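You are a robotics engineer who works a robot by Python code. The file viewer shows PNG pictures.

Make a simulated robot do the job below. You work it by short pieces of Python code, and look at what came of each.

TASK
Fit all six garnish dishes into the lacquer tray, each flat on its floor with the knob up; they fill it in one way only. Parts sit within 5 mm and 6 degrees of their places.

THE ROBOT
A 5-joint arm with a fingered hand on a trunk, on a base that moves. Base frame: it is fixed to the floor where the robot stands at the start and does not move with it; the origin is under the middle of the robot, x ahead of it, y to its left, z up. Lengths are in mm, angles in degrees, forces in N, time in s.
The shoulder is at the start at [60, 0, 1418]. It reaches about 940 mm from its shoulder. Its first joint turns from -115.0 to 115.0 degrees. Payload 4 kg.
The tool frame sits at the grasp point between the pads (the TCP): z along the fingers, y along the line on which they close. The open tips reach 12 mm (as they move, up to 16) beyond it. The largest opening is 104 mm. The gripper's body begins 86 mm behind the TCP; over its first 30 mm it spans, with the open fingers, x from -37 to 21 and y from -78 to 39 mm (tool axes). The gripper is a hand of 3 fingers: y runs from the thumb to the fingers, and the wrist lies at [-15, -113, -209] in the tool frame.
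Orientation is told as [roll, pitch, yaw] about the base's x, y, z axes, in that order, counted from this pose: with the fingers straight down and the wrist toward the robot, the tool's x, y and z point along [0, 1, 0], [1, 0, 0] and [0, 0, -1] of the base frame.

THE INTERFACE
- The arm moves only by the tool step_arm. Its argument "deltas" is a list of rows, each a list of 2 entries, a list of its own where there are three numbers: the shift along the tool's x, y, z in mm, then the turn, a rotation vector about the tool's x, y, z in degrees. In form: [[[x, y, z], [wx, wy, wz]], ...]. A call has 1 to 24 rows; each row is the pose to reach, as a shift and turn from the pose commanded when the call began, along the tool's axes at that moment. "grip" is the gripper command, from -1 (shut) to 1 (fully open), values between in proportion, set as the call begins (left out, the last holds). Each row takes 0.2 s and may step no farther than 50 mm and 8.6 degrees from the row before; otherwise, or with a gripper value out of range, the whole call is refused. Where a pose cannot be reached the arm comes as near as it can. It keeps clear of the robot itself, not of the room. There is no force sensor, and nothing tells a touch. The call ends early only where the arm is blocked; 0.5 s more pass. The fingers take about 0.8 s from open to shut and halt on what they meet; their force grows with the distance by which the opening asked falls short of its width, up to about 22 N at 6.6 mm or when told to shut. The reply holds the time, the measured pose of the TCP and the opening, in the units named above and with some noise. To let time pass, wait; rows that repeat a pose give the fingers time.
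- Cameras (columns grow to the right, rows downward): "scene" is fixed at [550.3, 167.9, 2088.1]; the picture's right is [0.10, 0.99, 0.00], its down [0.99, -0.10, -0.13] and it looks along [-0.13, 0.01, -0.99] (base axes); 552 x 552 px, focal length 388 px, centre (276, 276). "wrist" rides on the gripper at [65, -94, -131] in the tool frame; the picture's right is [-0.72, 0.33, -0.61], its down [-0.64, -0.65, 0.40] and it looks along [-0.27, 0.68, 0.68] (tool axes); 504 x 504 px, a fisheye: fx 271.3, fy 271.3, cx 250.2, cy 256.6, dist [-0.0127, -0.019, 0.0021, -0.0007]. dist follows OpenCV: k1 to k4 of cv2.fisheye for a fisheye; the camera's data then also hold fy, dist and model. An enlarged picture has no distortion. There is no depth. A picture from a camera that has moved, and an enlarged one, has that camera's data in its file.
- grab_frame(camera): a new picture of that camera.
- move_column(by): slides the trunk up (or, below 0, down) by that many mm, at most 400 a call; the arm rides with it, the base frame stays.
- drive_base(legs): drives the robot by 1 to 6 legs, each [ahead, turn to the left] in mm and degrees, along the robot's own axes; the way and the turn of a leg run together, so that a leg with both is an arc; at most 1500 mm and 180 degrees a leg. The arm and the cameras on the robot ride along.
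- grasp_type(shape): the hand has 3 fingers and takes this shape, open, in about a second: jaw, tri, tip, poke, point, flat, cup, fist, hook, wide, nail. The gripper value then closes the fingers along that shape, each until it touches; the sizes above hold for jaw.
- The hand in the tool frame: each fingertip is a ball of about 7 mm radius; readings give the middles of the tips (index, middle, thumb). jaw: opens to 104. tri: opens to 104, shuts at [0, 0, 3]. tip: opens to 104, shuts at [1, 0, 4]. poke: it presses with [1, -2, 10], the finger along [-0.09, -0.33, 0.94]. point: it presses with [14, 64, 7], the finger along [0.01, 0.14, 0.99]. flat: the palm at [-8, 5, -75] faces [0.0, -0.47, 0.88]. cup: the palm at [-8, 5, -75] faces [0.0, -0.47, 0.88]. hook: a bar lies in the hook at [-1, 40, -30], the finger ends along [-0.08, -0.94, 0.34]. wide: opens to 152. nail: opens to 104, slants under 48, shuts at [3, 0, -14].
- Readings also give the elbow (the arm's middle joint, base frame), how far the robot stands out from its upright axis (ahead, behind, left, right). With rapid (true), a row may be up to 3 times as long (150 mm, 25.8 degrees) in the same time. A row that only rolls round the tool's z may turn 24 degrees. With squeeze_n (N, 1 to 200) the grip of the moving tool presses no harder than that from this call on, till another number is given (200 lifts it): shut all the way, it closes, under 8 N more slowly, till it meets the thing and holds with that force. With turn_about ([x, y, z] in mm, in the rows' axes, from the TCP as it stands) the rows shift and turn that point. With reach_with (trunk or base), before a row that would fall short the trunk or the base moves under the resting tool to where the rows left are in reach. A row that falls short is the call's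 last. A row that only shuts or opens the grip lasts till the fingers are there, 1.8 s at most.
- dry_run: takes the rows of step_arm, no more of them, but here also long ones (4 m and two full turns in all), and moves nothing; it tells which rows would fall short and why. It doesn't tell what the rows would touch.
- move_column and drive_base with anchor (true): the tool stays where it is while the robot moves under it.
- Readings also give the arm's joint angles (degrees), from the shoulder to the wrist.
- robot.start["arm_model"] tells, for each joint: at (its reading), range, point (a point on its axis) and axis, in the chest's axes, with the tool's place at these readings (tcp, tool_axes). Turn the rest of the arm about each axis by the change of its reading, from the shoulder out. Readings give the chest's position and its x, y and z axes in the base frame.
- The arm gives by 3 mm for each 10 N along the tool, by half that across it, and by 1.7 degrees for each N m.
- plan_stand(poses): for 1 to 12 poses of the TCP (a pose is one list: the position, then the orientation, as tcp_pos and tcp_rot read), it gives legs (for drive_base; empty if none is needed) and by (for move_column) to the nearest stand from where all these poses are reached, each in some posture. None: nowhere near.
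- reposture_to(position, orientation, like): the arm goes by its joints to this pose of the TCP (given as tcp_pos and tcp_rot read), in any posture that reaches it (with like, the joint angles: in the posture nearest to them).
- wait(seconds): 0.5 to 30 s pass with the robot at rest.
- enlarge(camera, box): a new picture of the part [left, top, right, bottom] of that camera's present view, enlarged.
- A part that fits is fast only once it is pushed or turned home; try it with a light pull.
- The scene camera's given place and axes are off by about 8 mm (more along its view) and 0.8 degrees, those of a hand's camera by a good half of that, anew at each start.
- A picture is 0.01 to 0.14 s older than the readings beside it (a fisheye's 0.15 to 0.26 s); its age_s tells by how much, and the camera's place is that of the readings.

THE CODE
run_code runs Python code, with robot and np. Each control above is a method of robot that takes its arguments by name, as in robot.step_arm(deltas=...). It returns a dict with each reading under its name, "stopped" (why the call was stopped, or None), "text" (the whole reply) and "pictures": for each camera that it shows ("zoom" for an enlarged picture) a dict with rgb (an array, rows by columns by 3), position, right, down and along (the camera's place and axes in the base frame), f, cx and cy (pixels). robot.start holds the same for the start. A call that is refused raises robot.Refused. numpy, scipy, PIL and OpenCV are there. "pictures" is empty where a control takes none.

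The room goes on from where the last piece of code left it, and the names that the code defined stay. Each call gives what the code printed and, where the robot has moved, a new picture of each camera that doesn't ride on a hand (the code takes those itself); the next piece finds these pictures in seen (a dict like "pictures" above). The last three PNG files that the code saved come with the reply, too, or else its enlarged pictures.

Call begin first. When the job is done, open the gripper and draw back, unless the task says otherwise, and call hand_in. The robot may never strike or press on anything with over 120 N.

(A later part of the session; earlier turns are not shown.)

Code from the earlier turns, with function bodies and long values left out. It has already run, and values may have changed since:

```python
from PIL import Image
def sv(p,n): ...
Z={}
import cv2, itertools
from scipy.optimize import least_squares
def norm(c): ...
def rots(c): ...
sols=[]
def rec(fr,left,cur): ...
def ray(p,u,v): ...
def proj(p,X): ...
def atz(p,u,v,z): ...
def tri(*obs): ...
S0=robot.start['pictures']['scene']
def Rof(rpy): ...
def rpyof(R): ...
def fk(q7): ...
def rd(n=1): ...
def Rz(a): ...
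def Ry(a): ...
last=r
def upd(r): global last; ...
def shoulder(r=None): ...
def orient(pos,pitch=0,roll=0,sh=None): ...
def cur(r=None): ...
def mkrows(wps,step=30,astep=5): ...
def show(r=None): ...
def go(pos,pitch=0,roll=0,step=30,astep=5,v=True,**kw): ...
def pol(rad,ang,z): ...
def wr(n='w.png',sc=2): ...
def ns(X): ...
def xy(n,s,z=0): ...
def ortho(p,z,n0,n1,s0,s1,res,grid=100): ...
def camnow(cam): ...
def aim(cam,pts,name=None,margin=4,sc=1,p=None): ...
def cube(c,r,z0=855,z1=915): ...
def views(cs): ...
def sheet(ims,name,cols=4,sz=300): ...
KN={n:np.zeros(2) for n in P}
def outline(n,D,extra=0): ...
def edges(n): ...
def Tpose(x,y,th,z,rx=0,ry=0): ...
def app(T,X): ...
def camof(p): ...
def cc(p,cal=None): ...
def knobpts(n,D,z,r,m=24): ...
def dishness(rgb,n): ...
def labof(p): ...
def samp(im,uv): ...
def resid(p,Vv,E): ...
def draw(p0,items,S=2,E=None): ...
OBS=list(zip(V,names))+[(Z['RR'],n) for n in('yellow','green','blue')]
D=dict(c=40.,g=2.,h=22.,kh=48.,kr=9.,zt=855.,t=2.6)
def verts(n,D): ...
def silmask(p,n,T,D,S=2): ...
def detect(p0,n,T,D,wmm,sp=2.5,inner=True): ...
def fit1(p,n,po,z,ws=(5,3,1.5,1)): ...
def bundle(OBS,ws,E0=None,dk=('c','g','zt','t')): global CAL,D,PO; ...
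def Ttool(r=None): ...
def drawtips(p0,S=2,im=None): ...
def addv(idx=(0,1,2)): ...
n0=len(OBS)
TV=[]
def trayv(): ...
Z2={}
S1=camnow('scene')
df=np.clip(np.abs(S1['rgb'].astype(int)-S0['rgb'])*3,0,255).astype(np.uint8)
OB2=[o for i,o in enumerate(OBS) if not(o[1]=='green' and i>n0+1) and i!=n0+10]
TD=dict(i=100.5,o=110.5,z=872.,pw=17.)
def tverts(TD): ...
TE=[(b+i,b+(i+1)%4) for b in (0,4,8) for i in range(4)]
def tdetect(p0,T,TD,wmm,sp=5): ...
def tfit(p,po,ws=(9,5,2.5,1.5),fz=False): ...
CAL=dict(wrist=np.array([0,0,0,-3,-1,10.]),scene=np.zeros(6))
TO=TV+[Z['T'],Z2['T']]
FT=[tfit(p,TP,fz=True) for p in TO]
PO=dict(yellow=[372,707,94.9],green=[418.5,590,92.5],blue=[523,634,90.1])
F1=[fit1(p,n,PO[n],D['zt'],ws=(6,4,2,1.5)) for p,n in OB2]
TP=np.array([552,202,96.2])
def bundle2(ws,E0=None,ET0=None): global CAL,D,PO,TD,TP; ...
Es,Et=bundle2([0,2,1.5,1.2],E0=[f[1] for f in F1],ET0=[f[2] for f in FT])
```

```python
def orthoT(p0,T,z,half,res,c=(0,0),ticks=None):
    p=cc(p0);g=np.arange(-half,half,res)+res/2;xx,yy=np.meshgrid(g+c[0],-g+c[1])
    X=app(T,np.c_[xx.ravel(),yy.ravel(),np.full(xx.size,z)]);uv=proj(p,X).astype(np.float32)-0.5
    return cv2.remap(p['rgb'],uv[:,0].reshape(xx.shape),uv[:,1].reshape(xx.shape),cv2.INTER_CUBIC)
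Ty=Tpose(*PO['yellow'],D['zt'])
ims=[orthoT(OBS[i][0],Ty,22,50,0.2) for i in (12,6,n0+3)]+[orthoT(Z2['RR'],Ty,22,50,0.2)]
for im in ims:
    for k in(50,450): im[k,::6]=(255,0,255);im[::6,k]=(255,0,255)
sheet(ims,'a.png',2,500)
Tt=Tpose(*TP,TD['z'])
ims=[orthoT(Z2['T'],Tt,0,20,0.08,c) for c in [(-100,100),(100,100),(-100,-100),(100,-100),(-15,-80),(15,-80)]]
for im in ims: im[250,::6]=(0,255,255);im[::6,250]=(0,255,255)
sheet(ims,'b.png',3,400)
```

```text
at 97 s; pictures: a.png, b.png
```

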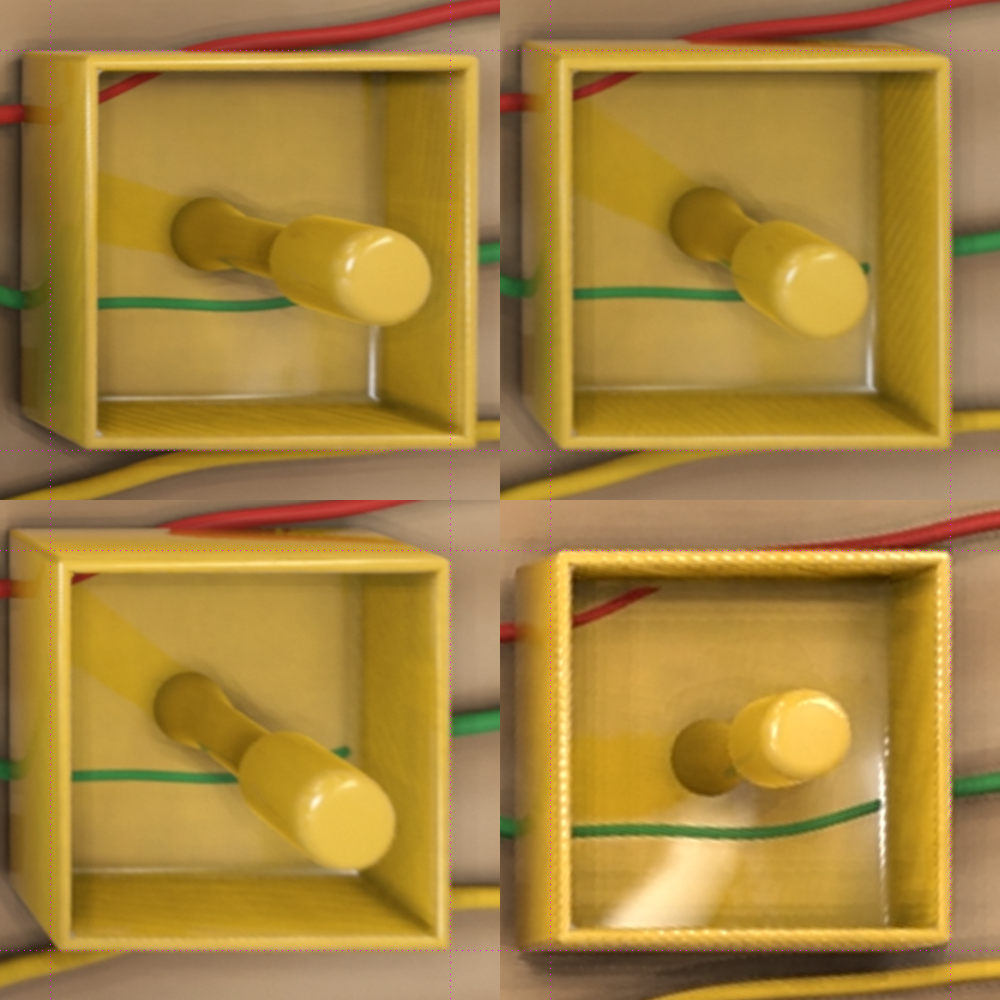

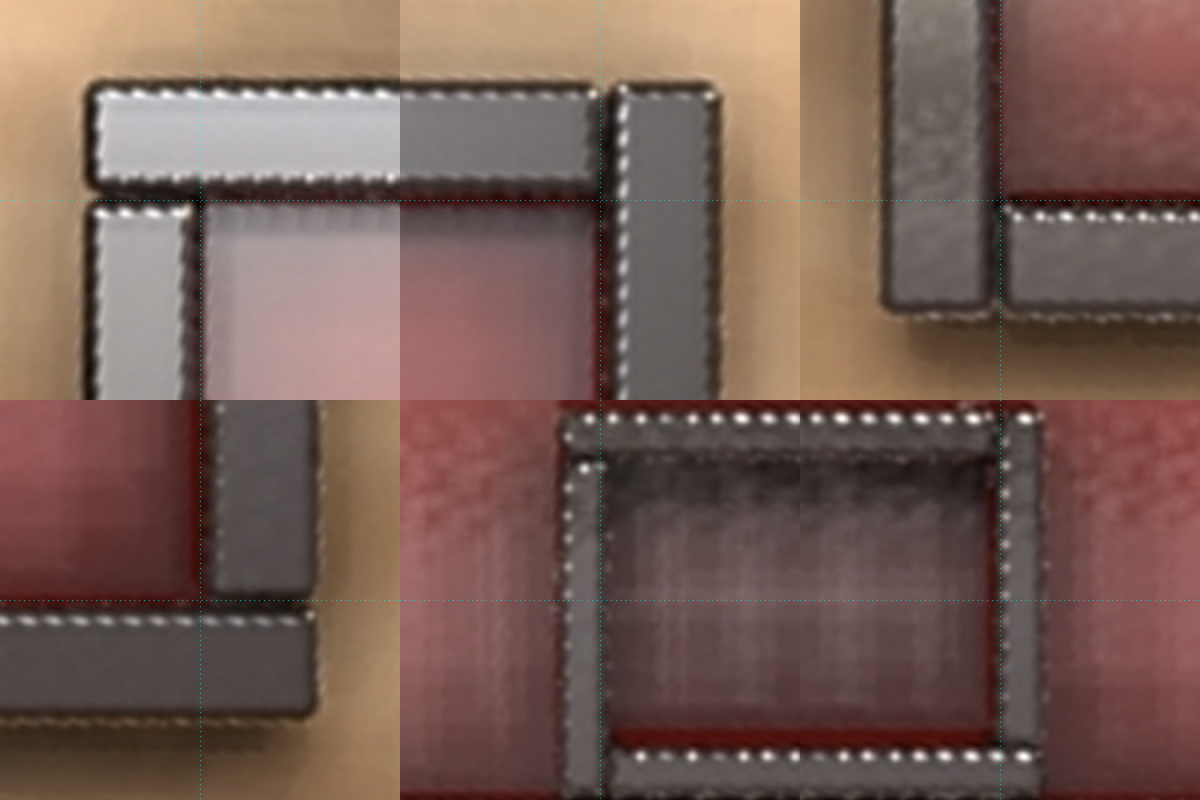

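```python
D.update(c=40.05,g=0.7,t=3.2)
def sideview(p0,T,kn=(0,0),res=0.15,hw=25,z0=-5,z1=60):
    p=cc(p0);c=app(T,[[kn[0],kn[1],0]])[0];d=c-p['position'];d[2]=0;d/=np.linalg.norm(d);e=np.array([d[1],-d[0],0])
    aa,zz=np.meshgrid(np.arange(-hw,hw,res),np.arange(z1,z0,-res));X=c+aa.reshape(-1,1)*e+zz.reshape(-1,1)*np.array([0,0,1])
    uv=proj(p,X).astype(np.float32)-.5;im=cv2.remap(p['rgb'],uv[:,0].reshape(aa.shape),uv[:,1].reshape(aa.shape),cv2.INTER_CUBIC)
    for z in range(0,60,10): y=int((z1-z)/res);im[y,::5]=(255,0,255);cv2.putText(im,str(z),(0,y),0,.4,(0,0,0),1)
    im[::5,int(hw/res)]=(255,0,255);v=c+[0,0,40]-p['position'];print('elev',np.degrees(np.arctan2(-v[2],np.hypot(*v[:2]))).round(1));return im
ims=[sideview(OBS[i][0],Tpose(*fit1(OBS[i][0],'yellow',PO['yellow'],D['zt'],ws=(3,1.5,1))[0],D['zt'])) for i in (9,3,n0+8,n0+3)]
Image.fromarray(np.hstack(ims)).save('a.png')
sheet([draw(OBS[i][0],[(OBS[i][1],Tpose(*fit1(OBS[i][0],OBS[i][1],PO[OBS[i][1]],D['zt'],ws=(3,1.5,1))[0],D['zt']))],2) for i in (9,11)],'b.png',2,650)
```

```text
elev 28.5
elev 40.9
elev 40.0
elev 45.8
at 97 s; pictures: a.png, b.png
```

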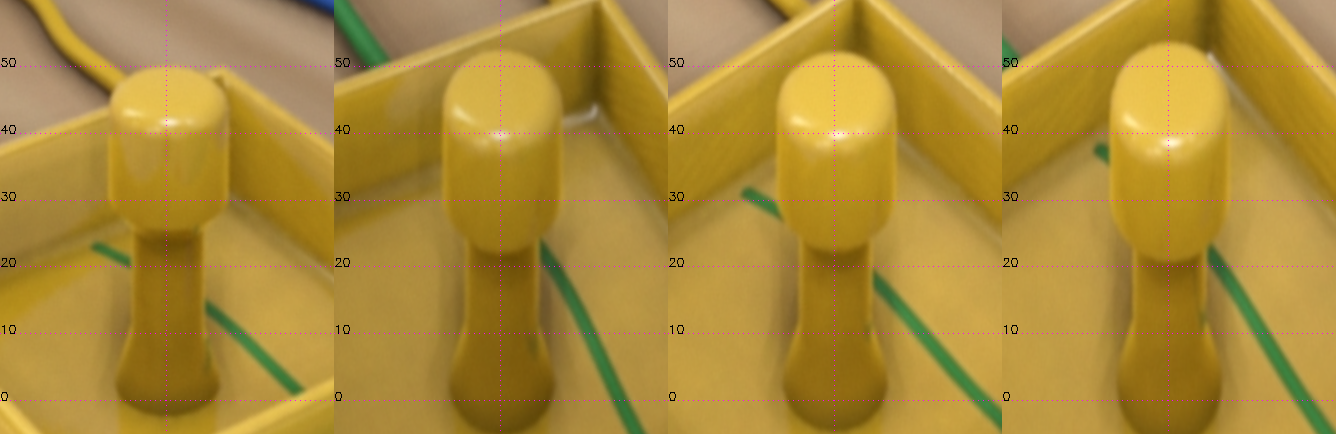

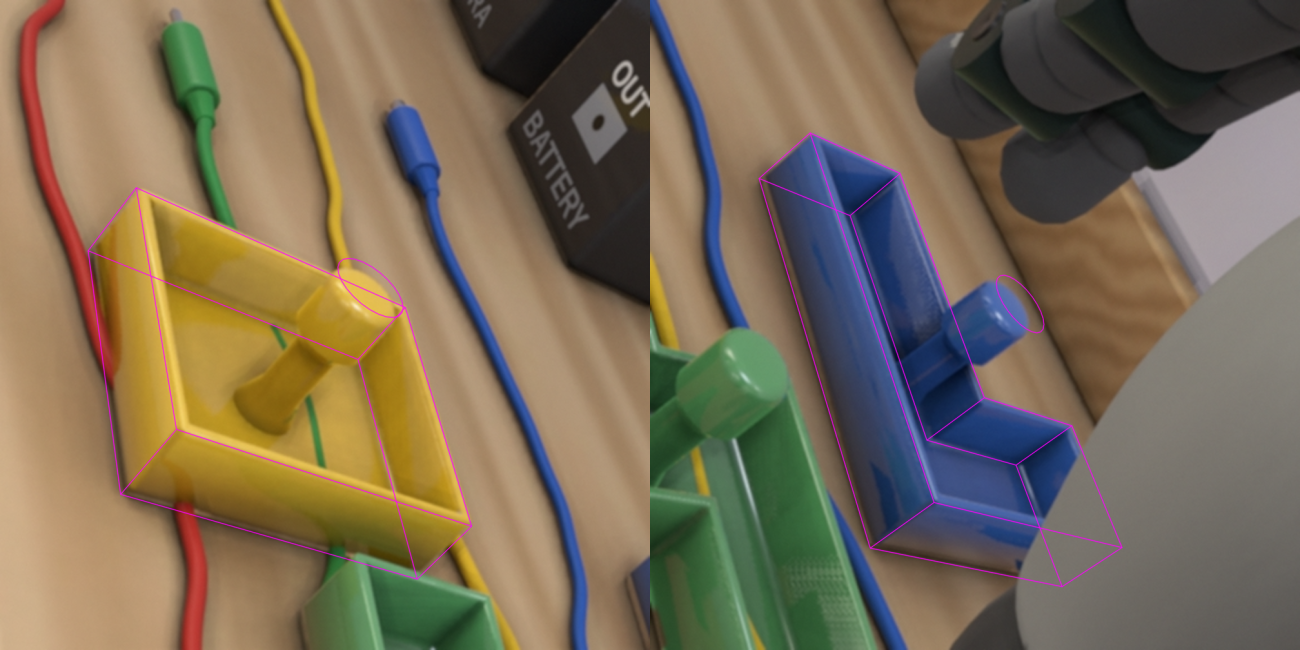

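```python
D['kh']=46.;zt=D['zt']
kp=dict(white=('LL',105.5,208),teal=('LL',343,409.5),orange=('O',260.5,324),blue=('RR',305,389),yellow=('RR',390,112),green=('RR',121,173))
th0=dict(white=67.6,teal=76,orange=122.8,blue=90.4,yellow=95.2,green=94.5)
KN['orange']=np.array([0,10.]);KN['blue']=np.array([0,3.]);KN['teal']=np.array([0,3.])
ims=[]
for n,(k,u,v) in kp.items():
    p=Z2[k];K=atz(cc(p),u,v,zt+46);c=K[:2]-Rz(th0[n])[:2,:2]@KN[n]
    po,E,m=fit1(p,n,[*c,th0[n]],zt,ws=(7,4,2,1.5,1));PO[n]=po;KN[n]=Rz(-po[2])[:2,:2]@(K[:2]-po[:2])
    print(n,po,len(E),m.round(2),'knob',KN[n],ns(K))
    im=draw(p,[(n,Tpose(*po,zt))],2,E);u0,v0=np.clip((proj(cc(p),[[po[0],po[1],zt+15]])[0]*2-260).astype(int),0,1104-520);ims.append(im[v0:v0+520,u0:u0+520])
sheet(ims,'a.png',3,450)
SOL=sols[0]
def target(n,tp=None,off=(0,0)):
    tp=TP if tp is None else tp
    k,cells=SOL[n];c=(np.mean(cells,0)-2)*[1,-1]*40.0+off
    return np.r_[tp[:2]+Rz(tp[2])[:2,:2]@c,tp[2]+90*k]
for n in PO:
    t=target(n);print(n,'target knob',ns(app(Tpose(*t,0),[[*KN[n],0]])[0]),'turn',((t[2]-PO[n][2]+180)%360-180).round(1))
```

```text
white [ 550.71 -382.09   68.02] 77 0.08 knob [-1.4  -1.87] [ 492.3  -458.02  897.88]
teal [ 674.96 -263.29   76.38] 113 0.16 knob [1.24 3.26] [ 628.56 -353.42  897.88]
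orange [631.55 -10.73 122.61] 160 0.26 knob [1.64 9.7 ] [ 614.24 -102.14  897.88]
blue [527.11 634.3   90.56] 176 0.12 knob [-1.47  3.22] [607.84 552.67 897.88]
yellow [372.7  705.75  95.33] 106 0.17 knob [-1.33  0.29] [468.08 644.88 897.88]
green [392.92 547.47  94.49] 129 0.12 knob [-0.78  0.39] [465.69 485.89 897.88]
yellow target knob [634.5   56.22   0.  ] turn 1.3
green target knob [578.72 178.65   0.  ] turn 92.1
blue target knob [564.75 112.6    0.  ] turn -83.9
white target knob [646.25 169.22   0.  ] turn 28.6
teal target knob [504.49 172.19   0.  ] turn 20.2
orange target knob [532.86  46.48   0.  ] turn 64.0
at 97 s; pictures: a.png
```

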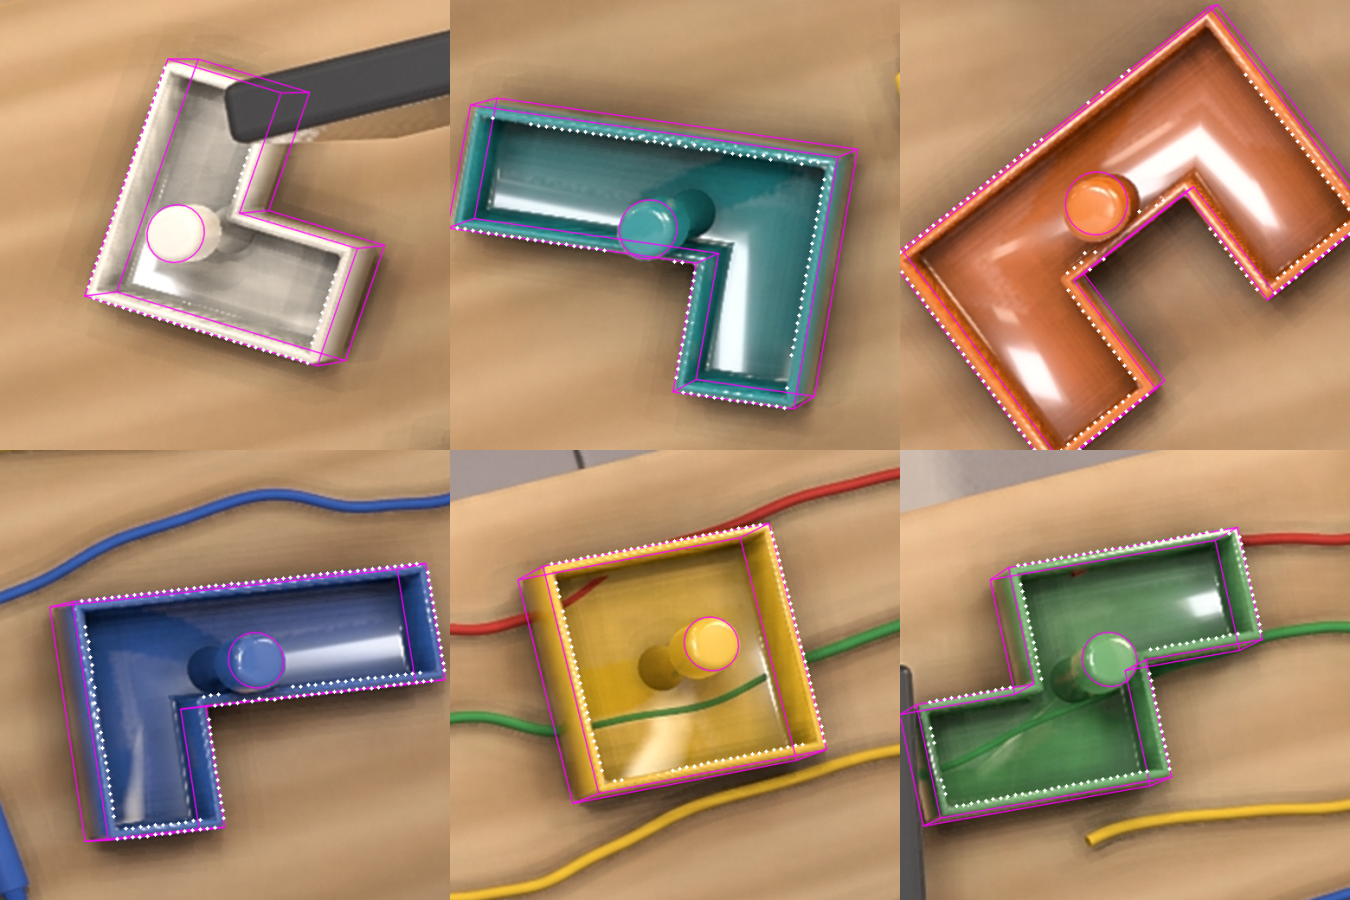

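```python
KN.update(yellow=np.zeros(2),green=np.zeros(2),blue=np.array([0,3.]),teal=np.array([0,3.]),orange=np.array([0,9.]),white=np.array([-2,-2.]))
NOP=[[0,0,0],[0,0,0]]
def grip(g,n=3,**kw):
    r=upd(robot.step_arm(deltas=[NOP]*n,grip=g,**kw));return r
for sh in ('tri','tip','jaw'):
    upd(robot.grasp_type(shape=sh))
    for g in(-0.2,-0.67): r=grip(g);print(sh,g,r['grip_width'],r['fingertips'])
r=upd(robot.drive_base(legs=[[45,0]]));show();print(r['robot x, y, heading'],r['stands out'])
```

```text
tri -0.2 42.2 [[8.7, 27.7, 3.6], [-9.4, 28.2, 4.0], [-1.2, -27.9, 3.3]]
tri -0.67 17.3 [[8.7, 15.4, 3.5], [-8.8, 16.5, 4.5], [-0.1, -15.5, 2.9]]
tip -0.2 40.6 [[0.3, 26.9, 4.0], [-8.6, -4.0, -46.5], [0.2, -28.7, 3.2]]
tip -0.67 17.4 [[1.4, 15.4, 4.0], [-8.7, -3.0, -46.9], [-0.7, -15.5, 3.6]]
jaw -0.2 41.8 [[5.8, 28.1, 3.5], [-10.6, 28.1, 3.3], [0.1, -28.0, 1.9]]
jaw -0.67 15.7 [[5.5, 16.0, 4.2], [-11.3, 14.8, 3.9], [-0.6, -15.7, 3.3]]
tcp [332.5, -327.9, 1150.0] [0.2, 0.0, -57.5] w 15.9 q [57.3, 27.6, 0.0, 142.8, 0.0, -27.3, 0.3] chest [44.3, -0.7, 1418.8] hd 0.0 t 112.8
[44.9, -3.2, -0.1] [328.0, 286.0, 326.0, 385.0]
at 113 s; pictures: scene
```

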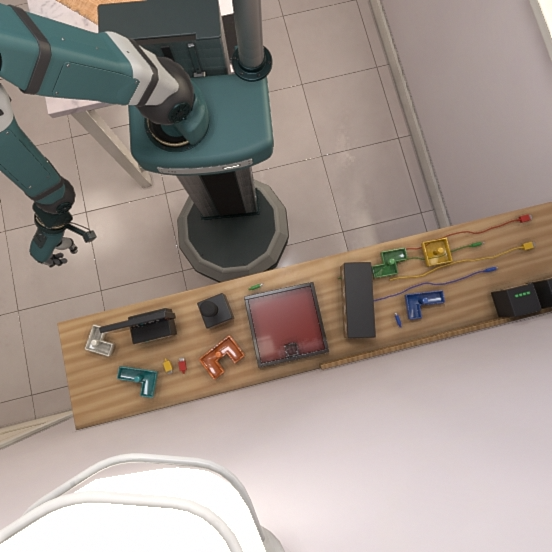

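```python
upd(robot.grasp_type(shape='tri'));grip(-0.25)
def settle(t=0.5): return upd(robot.wait(seconds=t))
def fine(pos,pitch=0,roll=0,tol=0.35,n=4,step=10,v=True):
    for i in range(n):
        r=go(pos,pitch,roll,step=step,v=False);settle()
        e=np.array(last['tcp_pos'])-pos
        if r['stopped'] or np.linalg.norm(e)<tol:break
    if v: print('err',e,'it',i+1,end=' ');show()
def knobxy(n,po=None): return app(Tpose(*(PO[n] if po is None else po),0),[[*KN[n],0]])[0]
def tcpfor(K,z):
    R,_=orient(K);p=np.array(K,float)-1.3*R[:,1];p[2]=z;return p
def dishpts(n,T): return app(T,np.r_[verts(n,D),[[*KN[n],D['kh']]]])
def look(n,z=None,po=None,cam='wrist',ws=(6,3,1.5,1)):
    z=D['zt'] if z is None else z;po=PO[n] if po is None else po
    p=aim(cam,dishpts(n,Tpose(*po,z)),margin=8);po2,E,m=fit1(p,n,po,z,ws=ws)
    print(cam,n,po2,'d',po2-po,len(E),m.round(2));return p,po2,draw(p,[(n,Tpose(*po2,z))],2,E)
K=knobxy('teal')
go(tcpfor(K,1150));go(tcpfor(K,960),step=15);settle()
p,po,im=look('teal');W=wr(None)
sheet([im,W['rgb']],'a.png',2,650)
```

```text
tcp [671.6, -262.5, 1149.8] [0.0, 0.1, -26.3] w 38.6 q [26.2, 46.8, 0.0, 97.1, 0.0, -0.7, 0.1] chest [44.4, -0.8, 1418.8] hd 0.0 t 118.5
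tcp [671.3, -262.2, 959.4] [0.1, 0.1, -26.3] w 38.6 q [26.2, 73.4, 0.0, 83.3, 0.0, -13.5, 0.1] chest [45.5, -0.4, 1418.4] hd 0.0 t 121.4
wrist teal [ 675.38 -267.18   76.4 ] d [ 0.42 -3.89  0.02] 97 0.11
at 122 s; pictures: scene, a.png
```

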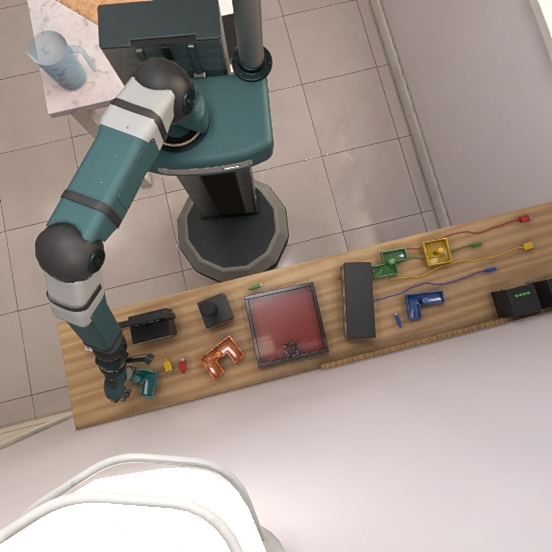

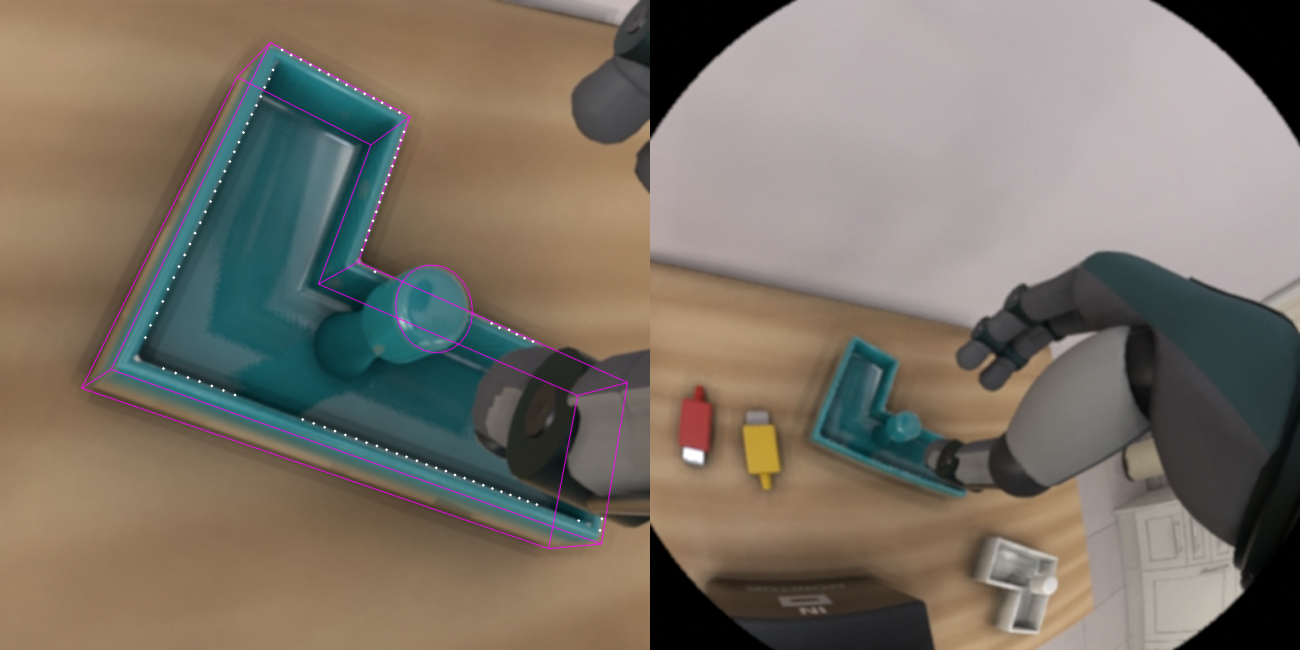

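```python
PO['teal']=po;K=knobxy('teal')
fine(tcpfor(K,918));p,po,im1=look('teal',ws=(3,1.5,1));PO['teal']=po;K=knobxy('teal')
fine(tcpfor(K,894),step=6);p,po,im2=look('teal',ws=(3,1.5,1))
a=aim('wrist',app(Ttool(),last['fingertips']),margin=25)
s=aim('scene',[K+[0,0,900]])
sheet([im1,im2,drawtips(a),s['rgb']],'a.png',2,550)
```

```text
err [ 0.19  0.89 -0.6 ] it 4 tcp [671.5, -265.0, 917.4] [0.0, -0.1, -26.6] w 38.6 q [26.5, 80.3, 0.0, 77.0, 0.0, -14.2, 0.1] chest [45.3, -0.3, 1418.4] hd 0.0 t 126.8
wrist teal [ 674.84 -266.56   76.18] d [-0.55  0.62 -0.22] 86 0.08
err [-0.16  0.76  0.7 ] it 4 tcp [670.6, -264.5, 894.7] [0.1, 0.0, -26.6] w 38.6 q [26.5, 83.9, 0.0, 73.8, 0.0, -14.7, 0.1] chest [45.2, -0.3, 1418.4] hd 0.0 t 131.6
wrist teal [ 674.28 -265.9    76.14] d [-0.56  0.66 -0.03] 77 0.14
at 132 s; pictures: scene, a.png
```

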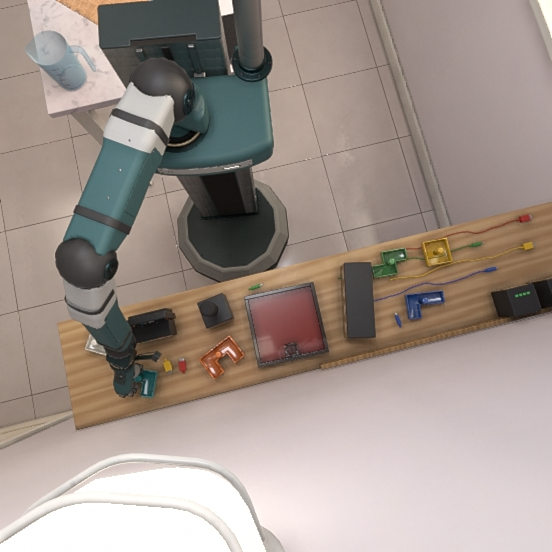

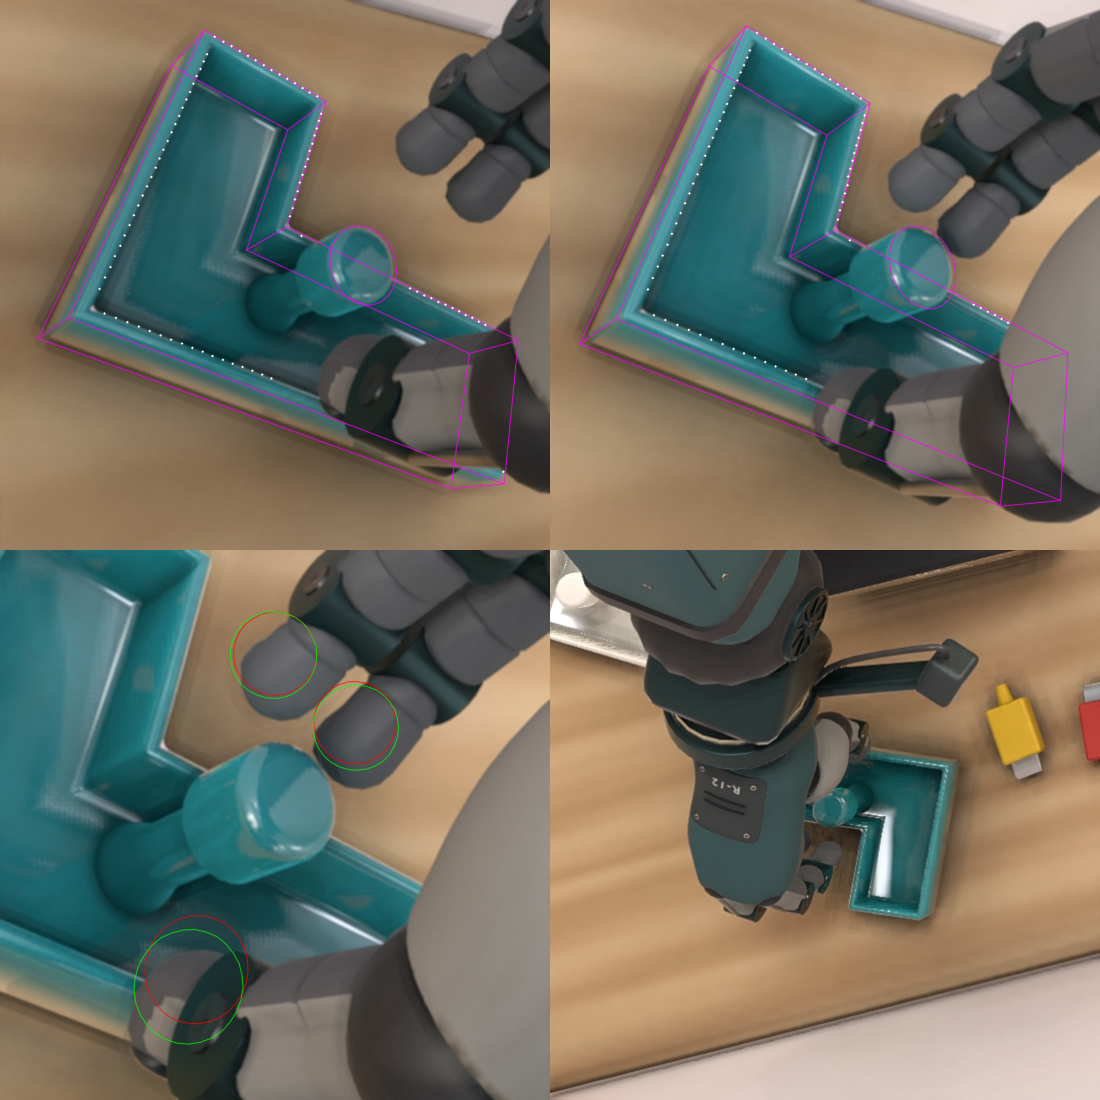

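```python
def fit6(p,n,x,ws=(3,1.5,1),prior=(.02,.02,.02,.02,1000,1000),inner=True):
    x=np.array(x,float);x0=x.copy();p_=cc(p)
    for w in ws:
        E=detect(p,n,Tpose(*x),D,w,inner=inner and w<=1.5)
        s=least_squares(lambda x:np.r_[resid(p_,app(Tpose(*x),verts(n,D)),E),(x-x0)*prior],x,loss='soft_l1',f_scale=0.3);x=s.x
    return x,E,np.median(np.abs(s.fun))
x,E,m=fit6(p,'teal',[*po,zt,0,0]);print(x,len(E),m)
x,E,m=fit6(p,'teal',[*po,zt,0,0],prior=(.02,)*6);print(x,len(E),m)
for (q,n) in OB2:
    f=fit1(q,n,dict(yellow=[373.16,705.31,95.32],green=[420.64,588.83,92.81],blue=[527.29,634.08,90.5])[n],zt,ws=(4,2,1.5))
    x,E,m=fit6(q,n,[*f[0],zt,0,0],ws=(1.5,1));print(n,(q['position']).round(0),f[0],x[:4],len(E),m.round(2))
s=aim('scene',[K+[0,0,900]],'b.png',sc=2)
Image.fromarray(drawtips(a)).save('a.png')
```

```text
[ 673.09 -265.32   76.43  853.06    0.     -0.  ] 75 0.1464794086052184
[ 675.18 -266.26   76.34  850.14    0.5    -0.53] 76 0.019955452363869024
yellow [ 292.  492. 1141.] [371.82 707.89  95.3 ] [371.3  706.14  95.47 854.12] 100 0.12
blue [ 292.  492. 1141.] [527.05 636.54  90.5 ] [526.29 636.13  90.5  852.78] 130 0.04
green [ 292.  492. 1141.] [420.29 590.14  93.04] [419.99 589.92  92.99 852.52] 129 0.05
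yellow [ 291.  483. 1098.] [373.28 705.74  95.39] [373.26 705.67  95.37 851.95] 101 0.09
green [ 291.  483. 1098.] [421.14 589.37  93.05] [420.98 589.26  93.04 852.16] 127 0.06
blue [ 291.  483. 1098.] [527.34 634.74  90.39] [528.36 635.35  90.38 850.85] 115 0.07
yellow [ 295.  550. 1155.] [373.47 705.99  95.46] [373.32 705.65  95.46 852.5 ] 101 0.04
green [ 295.  550. 1155.] [421.09 589.73  93.04] [420.87 589.6   93.   852.43] 104 0.05
blue [ 295.  550. 1155.] [528.1  635.07  90.43] [527.41 634.68  90.4  852.75] 82 0.05
yellow [ 209.  418. 1072.] [373.35 705.61  95.17] [373.02 705.02  95.18 852.31] 100 0.08
green [ 209.  418. 1072.] [420.86 588.84  92.76] [420.97 588.93  92.76 851.78] 118 0.09
blue [ 209.  418. 1072.] [527.6  634.4   90.38] [527.95 634.64  90.36 851.65] 109 0.1
yellow [ 338.  492. 1141.] [372.98 711.09  95.24] [372.88 710.01  95.19 853.25] 94 0.04
green [ 338.  492. 1141.] [420.96 588.79  92.91] [420.86 588.76  92.9  852.26] 77 0.04
blue [ 338.  492. 1141.] [527.48 639.4   90.45] [527.96 639.72  90.45 851.18] 129 0.09
yellow [ 550.  168. 2088.] [372.71 705.74  95.35] [373.69 702.85  95.35 858.14] 106 0.09
green [ 550.  168. 2088.] [420.45 588.85  92.85] [420.92 587.35  92.8  856.01] 130 0.1
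blue [ 550.  168. 2088.] [527.11 634.3   90.56] [527.18 633.    90.55 855.22] 176 0.08
yellow [ 282.  493. 1280.] [373.72 704.99  95.22] [373.57 704.62  95.26 852.59] 93 0.04
green [ 282.  493. 1280.] [420.89 588.69  92.87] [421.14 588.89  92.9  851.11] 136 0.06
blue [ 282.  493. 1280.] [527.47 634.04  90.51] [528.79 634.72  90.49 849.67] 131 0.08
yellow [ 278.  548. 1083.] [373.72 705.72  95.39] [373.62 705.55  95.39 852.12] 106 0.07
yellow [ 377.  530. 1092.] [372.66 705.17  95.55] [372.96 703.97  95.43 853.41] 92 0.12
blue [ 377.  530. 1092.] [527.56 633.94  90.55] [527.5  633.91  90.55 851.97] 129 0.08
yellow [ 209.  474. 1131.] [373.27 705.52  95.28] [373.84 706.35  95.25 850.95] 112 0.1
yellow [ 316.  373. 1191.] [374.59 706.33  97.25] [373.46 703.34  95.5  854.43] 95 0.09
blue [ 316.  373. 1191.] [528.19 634.83  90.47] [527.86 634.42  90.47 852.4 ] 126 0.12
at 132 s; pictures: b.png, a.png
```

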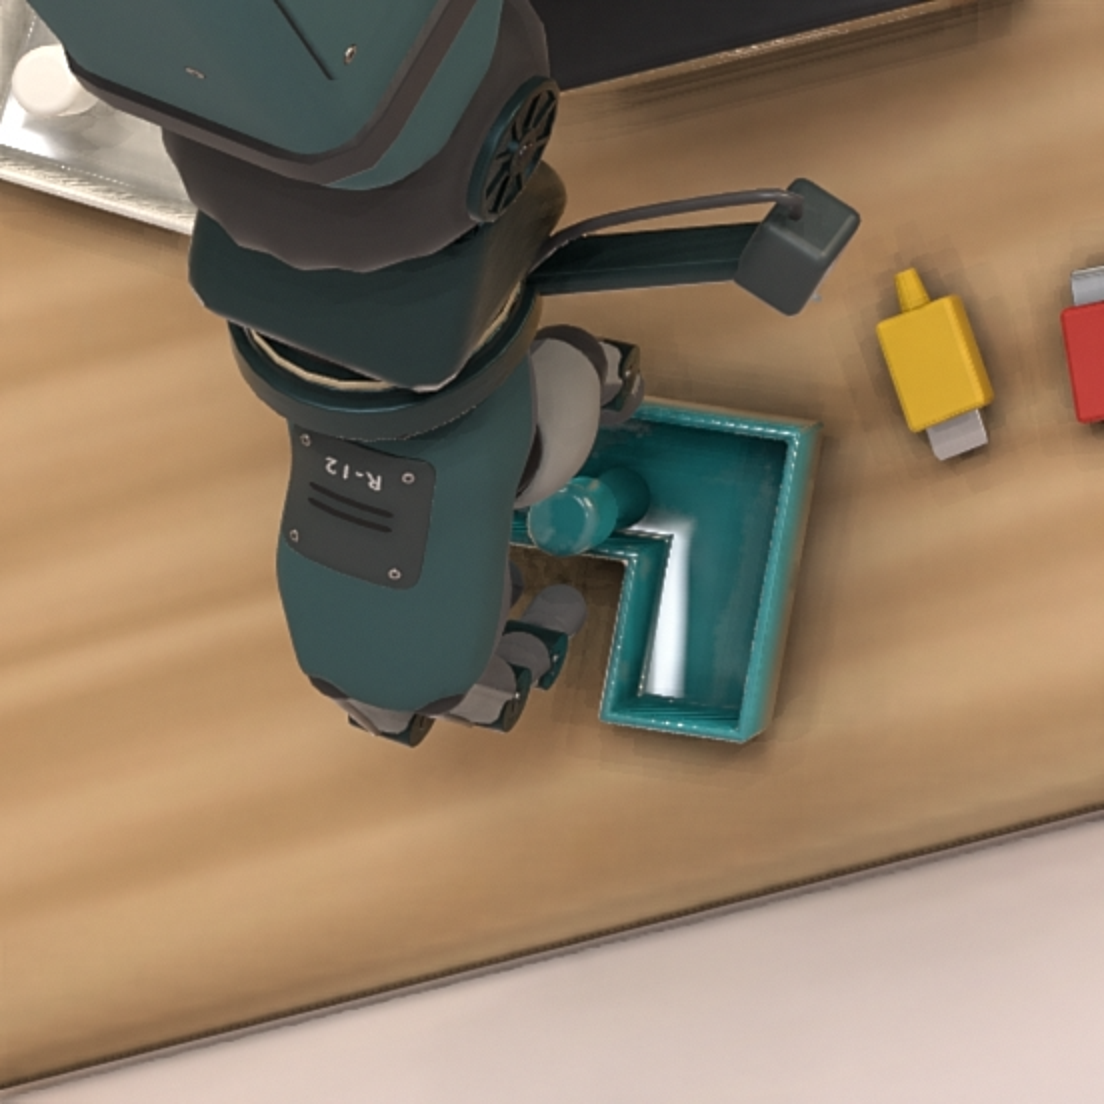

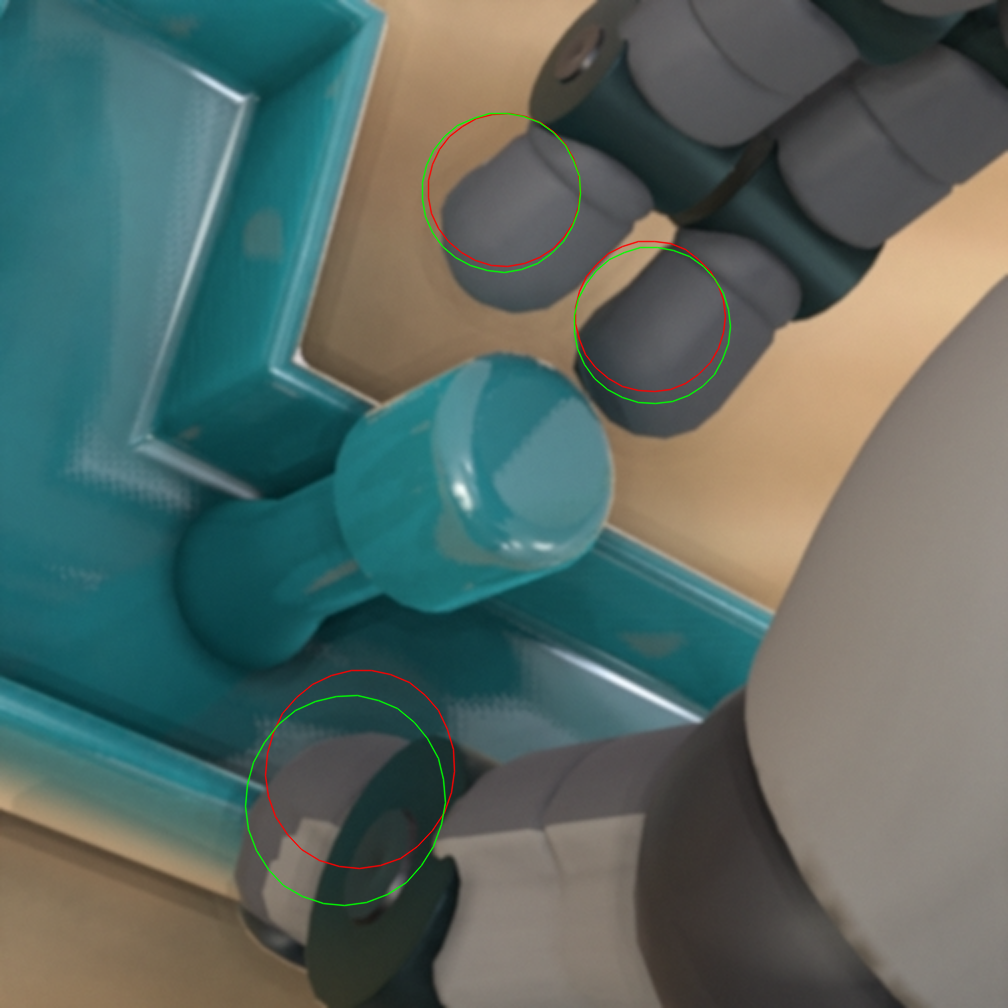

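```python
P0=dict(yellow=[373.16,705.31,95.32],green=[420.64,588.83,92.81],blue=[527.29,634.08,90.5])
CO=[]
for q,n in OB2+[(p,'teal'),(Z2['LL'],'teal')]:
    best=None
    for d in ([0,0,0],[0,4,0]):
        f=fit1(q,n,np.array(P0.get(n,PO[n]))+d,zt,ws=(5,3,2,1.5));x,E,m=fit6(q,n,[*f[0],zt,0,0],ws=(1.5,1,1))
        r_=resid(cc(q),app(Tpose(*x),verts(n,D)),E);ok=np.abs(r_)<0.4
        if best is None or ok.sum()>len(best):best=E[ok]
    CO.append((q,n,best))
tipobs=[(a,app(Ttool(),last['fingertips']),np.array([[516,238],[652,360],[338,835]])/2)]
names_=['yellow','green','blue','teal'];Et=[tfit(q,TP,fz=True)[2] for q in TO]
def unp(x):
    d=dict(D);d.update(zip(('c','zt'),x[12:14]));td=dict(TD);td.update(zip('ioz',x[14:17]))
    return dict(wrist=x[:6],scene=x[6:12]),d,td,x[17:20],{n:x[20+3*i:23+3*i] for i,n in enumerate(names_)}
def parts(x,wt):
    cal,d,td,tp,po_=unp(x)
    return [resid(cc(q,cal),app(Tpose(*po_[n],d['zt']),verts(n,d)),E) for q,n,E in CO],[0.5*resid(cc(q,cal),app(Tpose(*tp,td['z']),tverts(td)),E) for q,E in zip(TO,Et)],[wt*(proj(cc(q,cal),X)-uv).ravel()/5.5 for q,X,uv in tipobs]
x0=np.r_[CAL['wrist'],CAL['scene'],D['c'],zt,[TD[k] for k in 'ioz'],TP,np.concatenate([P0.get(n,PO[n]) for n in names_])]
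SS={}
for wt in(0,8):
    s=least_squares(lambda x:np.concatenate(sum(parts(x,wt),[])+[np.r_[x[:3]/0.5,x[3:6]/[5,5,10],x[6:9]/0.8,x[9:12]/[8,8,16]]*2]),x0);SS[wt]=s.x
    print(wt,unp(s.x));pa=parts(s.x,1);print(np.array([np.sqrt((r**2).mean()) for r in pa[0]+pa[1]]),pa[2])
```

```text
0 ({'wrist': array([ 0.26,  0.1 , -0.4 , -2.58,  0.01,  9.51]), 'scene': array([-0.09,  0.13, -0.21, -2.  ,  2.95, -5.21])}, {'c': np.float64(40.073022091002), 'g': 0.7, 'h': 22.0, 'kh': 46.0, 'kr': 9.0, 'zt': np.float64(849.7271850397073), 't': 3.2}, {'i': np.float64(100.5647537121756), 'o': np.float64(112.06670581364601), 'z': np.float64(872.2310869257452), 'pw': 17.0}, array([554.06, 201.14,  96.6 ]), {'yellow': array([372.23, 708.01,  95.35]), 'green': array([419.87, 591.66,  92.83]), 'blue': array([526.61, 636.89,  90.5 ]), 'teal': array([ 676.29, -264.62,   76.2 ])})
[1.53 1.06 0.59 1.13 1.01 1.24 0.95 0.91 1.09 0.47 0.34 0.3  1.17 1.06 1.01 0.15 0.22 0.19 0.81 0.69 0.76 0.4  0.74 0.62 0.58 0.7  0.55 0.31 0.18 0.42 0.54
 0.29 0.51 0.55 0.32 0.32] [array([ 1.07, -2.97,  2.53, -1.89,  3.52, -1.07])]
8 ({'wrist': array([ 0.11, -0.13, -0.5 , -0.4 , -1.62,  8.63]), 'scene': array([-0.08,  0.02, -0.23,  0.31,  2.75, -7.57])}, {'c': np.float64(40.02372715337285), 'g': 0.7, 'h': 22.0, 'kh': 46.0, 'kr': 9.0, 'zt': np.float64(851.1370842923048), 't': 3.2}, {'i': np.float64(100.68717808197874), 'o': np.float64(112.18745765293049), 'z': np.float64(873.5278980530908), 'pw': 17.0}, array([553.76, 201.08,  96.67]), {'yellow': array([371.9 , 707.9 ,  95.38]), 'green': array([419.6 , 591.6 ,  92.87]), 'blue': array([526.22, 636.79,  90.65]), 'teal': array([ 676.83, -265.14,   76.2 ])})
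[1.51 1.08 0.45 1.05 0.78 1.16 1.2  1.46 1.51 0.2  0.42 0.23 1.16 1.36 1.24 0.21 0.25 0.22 1.11 0.96 1.05 0.57 0.45 0.62 0.59 0.48 0.41 0.22 0.16 0.4  0.63
 0.34 0.5  0.5  0.28 0.28] [array([-0.47, -1.84,  0.94, -0.83,  1.41,  0.02])]
at 132 s; pictures: none, as the robot has not moved
```

```python
CAL,D,TD,TP,_po=unp(SS[8]);zt=D['zt']=float(D['zt']);TP=np.array(TP)
for n,(k,u,v) in kp.items(): PO[n]=fit1(Z2[k],n,PO[n],zt,ws=(6,4,2,1.5,1))[0]
p,po,im=look('teal',ws=(4,2,1.5,1));PO['teal']=po;K=knobxy('teal')
print(np.linalg.inv(Ttool())@np.r_[K[:2],zt+38,1])
fine(tcpfor(K,893),n=2,tol=0.7)
r=grip(-1,n=6,squeeze_n=12);settle();show();print(last['fingertips'])
p,po,im1=look('teal',ws=(4,2,1.5,1))
p0=np.array(last['tcp_pos']);go(p0+[0,0,20],step=5);settle()
p=aim('wrist',dishpts('teal',Tpose(*po,zt+20)),margin=8)
x,E,m=fit6(p,'teal',[*po,zt+20,0,0],ws=(4,2,1.5,1),prior=(.02,)*6);print(x,len(E),m,last['grip_width'])
sheet([im1,draw(p,[('teal',Tpose(*x))],2,E)],'a.png',2,650)
```

```text
wrist teal [ 676.79 -265.29   76.2 ] d [-0.03 -0.25 -0.01] 77 0.11
[1.39 2.96 5.57 1.  ]
err [-0.81 -2.    0.7 ] it 2 tcp [671.9, -266.0, 893.7] [-0.2, 0.1, -26.2] w 38.6 q [26.4, 84.1, 0.0, 73.3, 0.0, -14.4, -0.2] chest [45.3, -0.3, 1418.4] hd 0.0 t 133.6
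tcp [671.8, -266.1, 893.6] [-0.2, 0.1, -26.2] w 7.3 q [26.4, 84.1, 0.0, 73.3, 0.0, -14.4, -0.2] chest [45.3, -0.4, 1418.4] hd -0.0 t 136.2
[[9.5, 11.7, 5.1], [-8.5, 8.4, 3.7], [0.2, -14.1, 2.7]]
wrist teal [ 675.45 -264.48   75.93] d [-1.34  0.81 -0.27] 95 0.26
tcp [672.8, -264.2, 913.7] [0.0, -0.3, -26.4] w 6.4 q [26.4, 80.8, 0.0, 76.7, 0.0, -14.8, 0.1] chest [45.4, -0.4, 1418.4] hd 0.0 t 137.5
[ 672.36 -262.48   78.11  872.63    2.87    3.  ] 95 0.1318703527318119 7.0
at 138 s; pictures: scene, a.png
```

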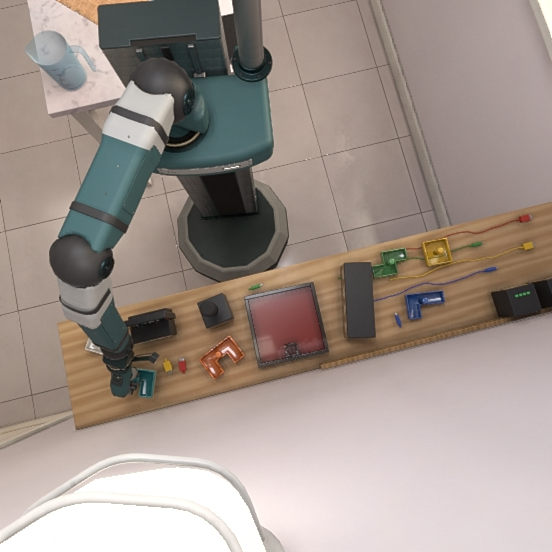

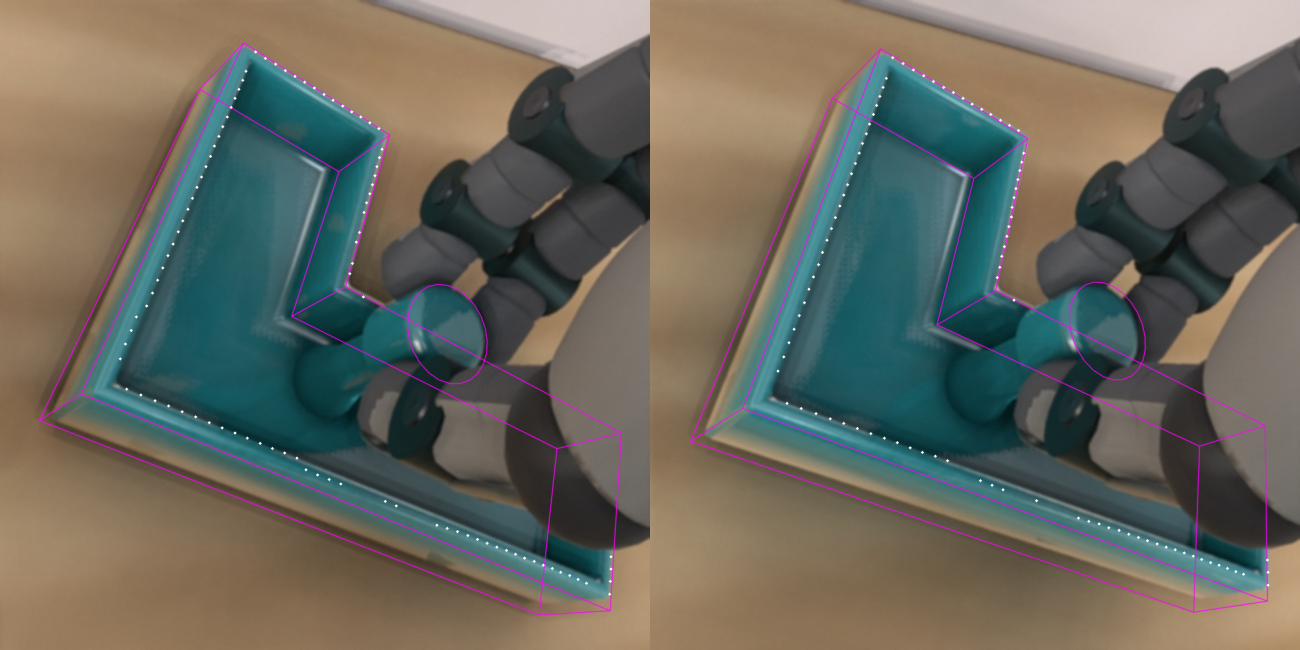

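```python
settle(1);print(last['fingertips'],last['grip_width'])
p=aim('wrist',dishpts('teal',Tpose(*x)),margin=8)
x2,E,m=fit6(p,'teal',x,ws=(2,1.5,1,0.7,0.7),prior=(.02,)*6);print(x2,len(E),m)
Image.fromarray(draw(p,[('teal',Tpose(*x2))],2,E)).save('a.png')
s=aim('scene',[K+[0,0,900]]);Image.fromarray(draw(s,[('teal',Tpose(*x2))],2)[300:900,400:1000]).save('b.png')
```

```text
[[8.8, 10.6, 5.4], [-8.7, 9.2, 3.8], [-0.7, -13.0, 3.7]] 7.0
[ 672.44 -262.54   78.1   872.57    2.83    3.02] 90 0.09706984034609398
at 139 s; pictures: scene, a.png, b.png
```

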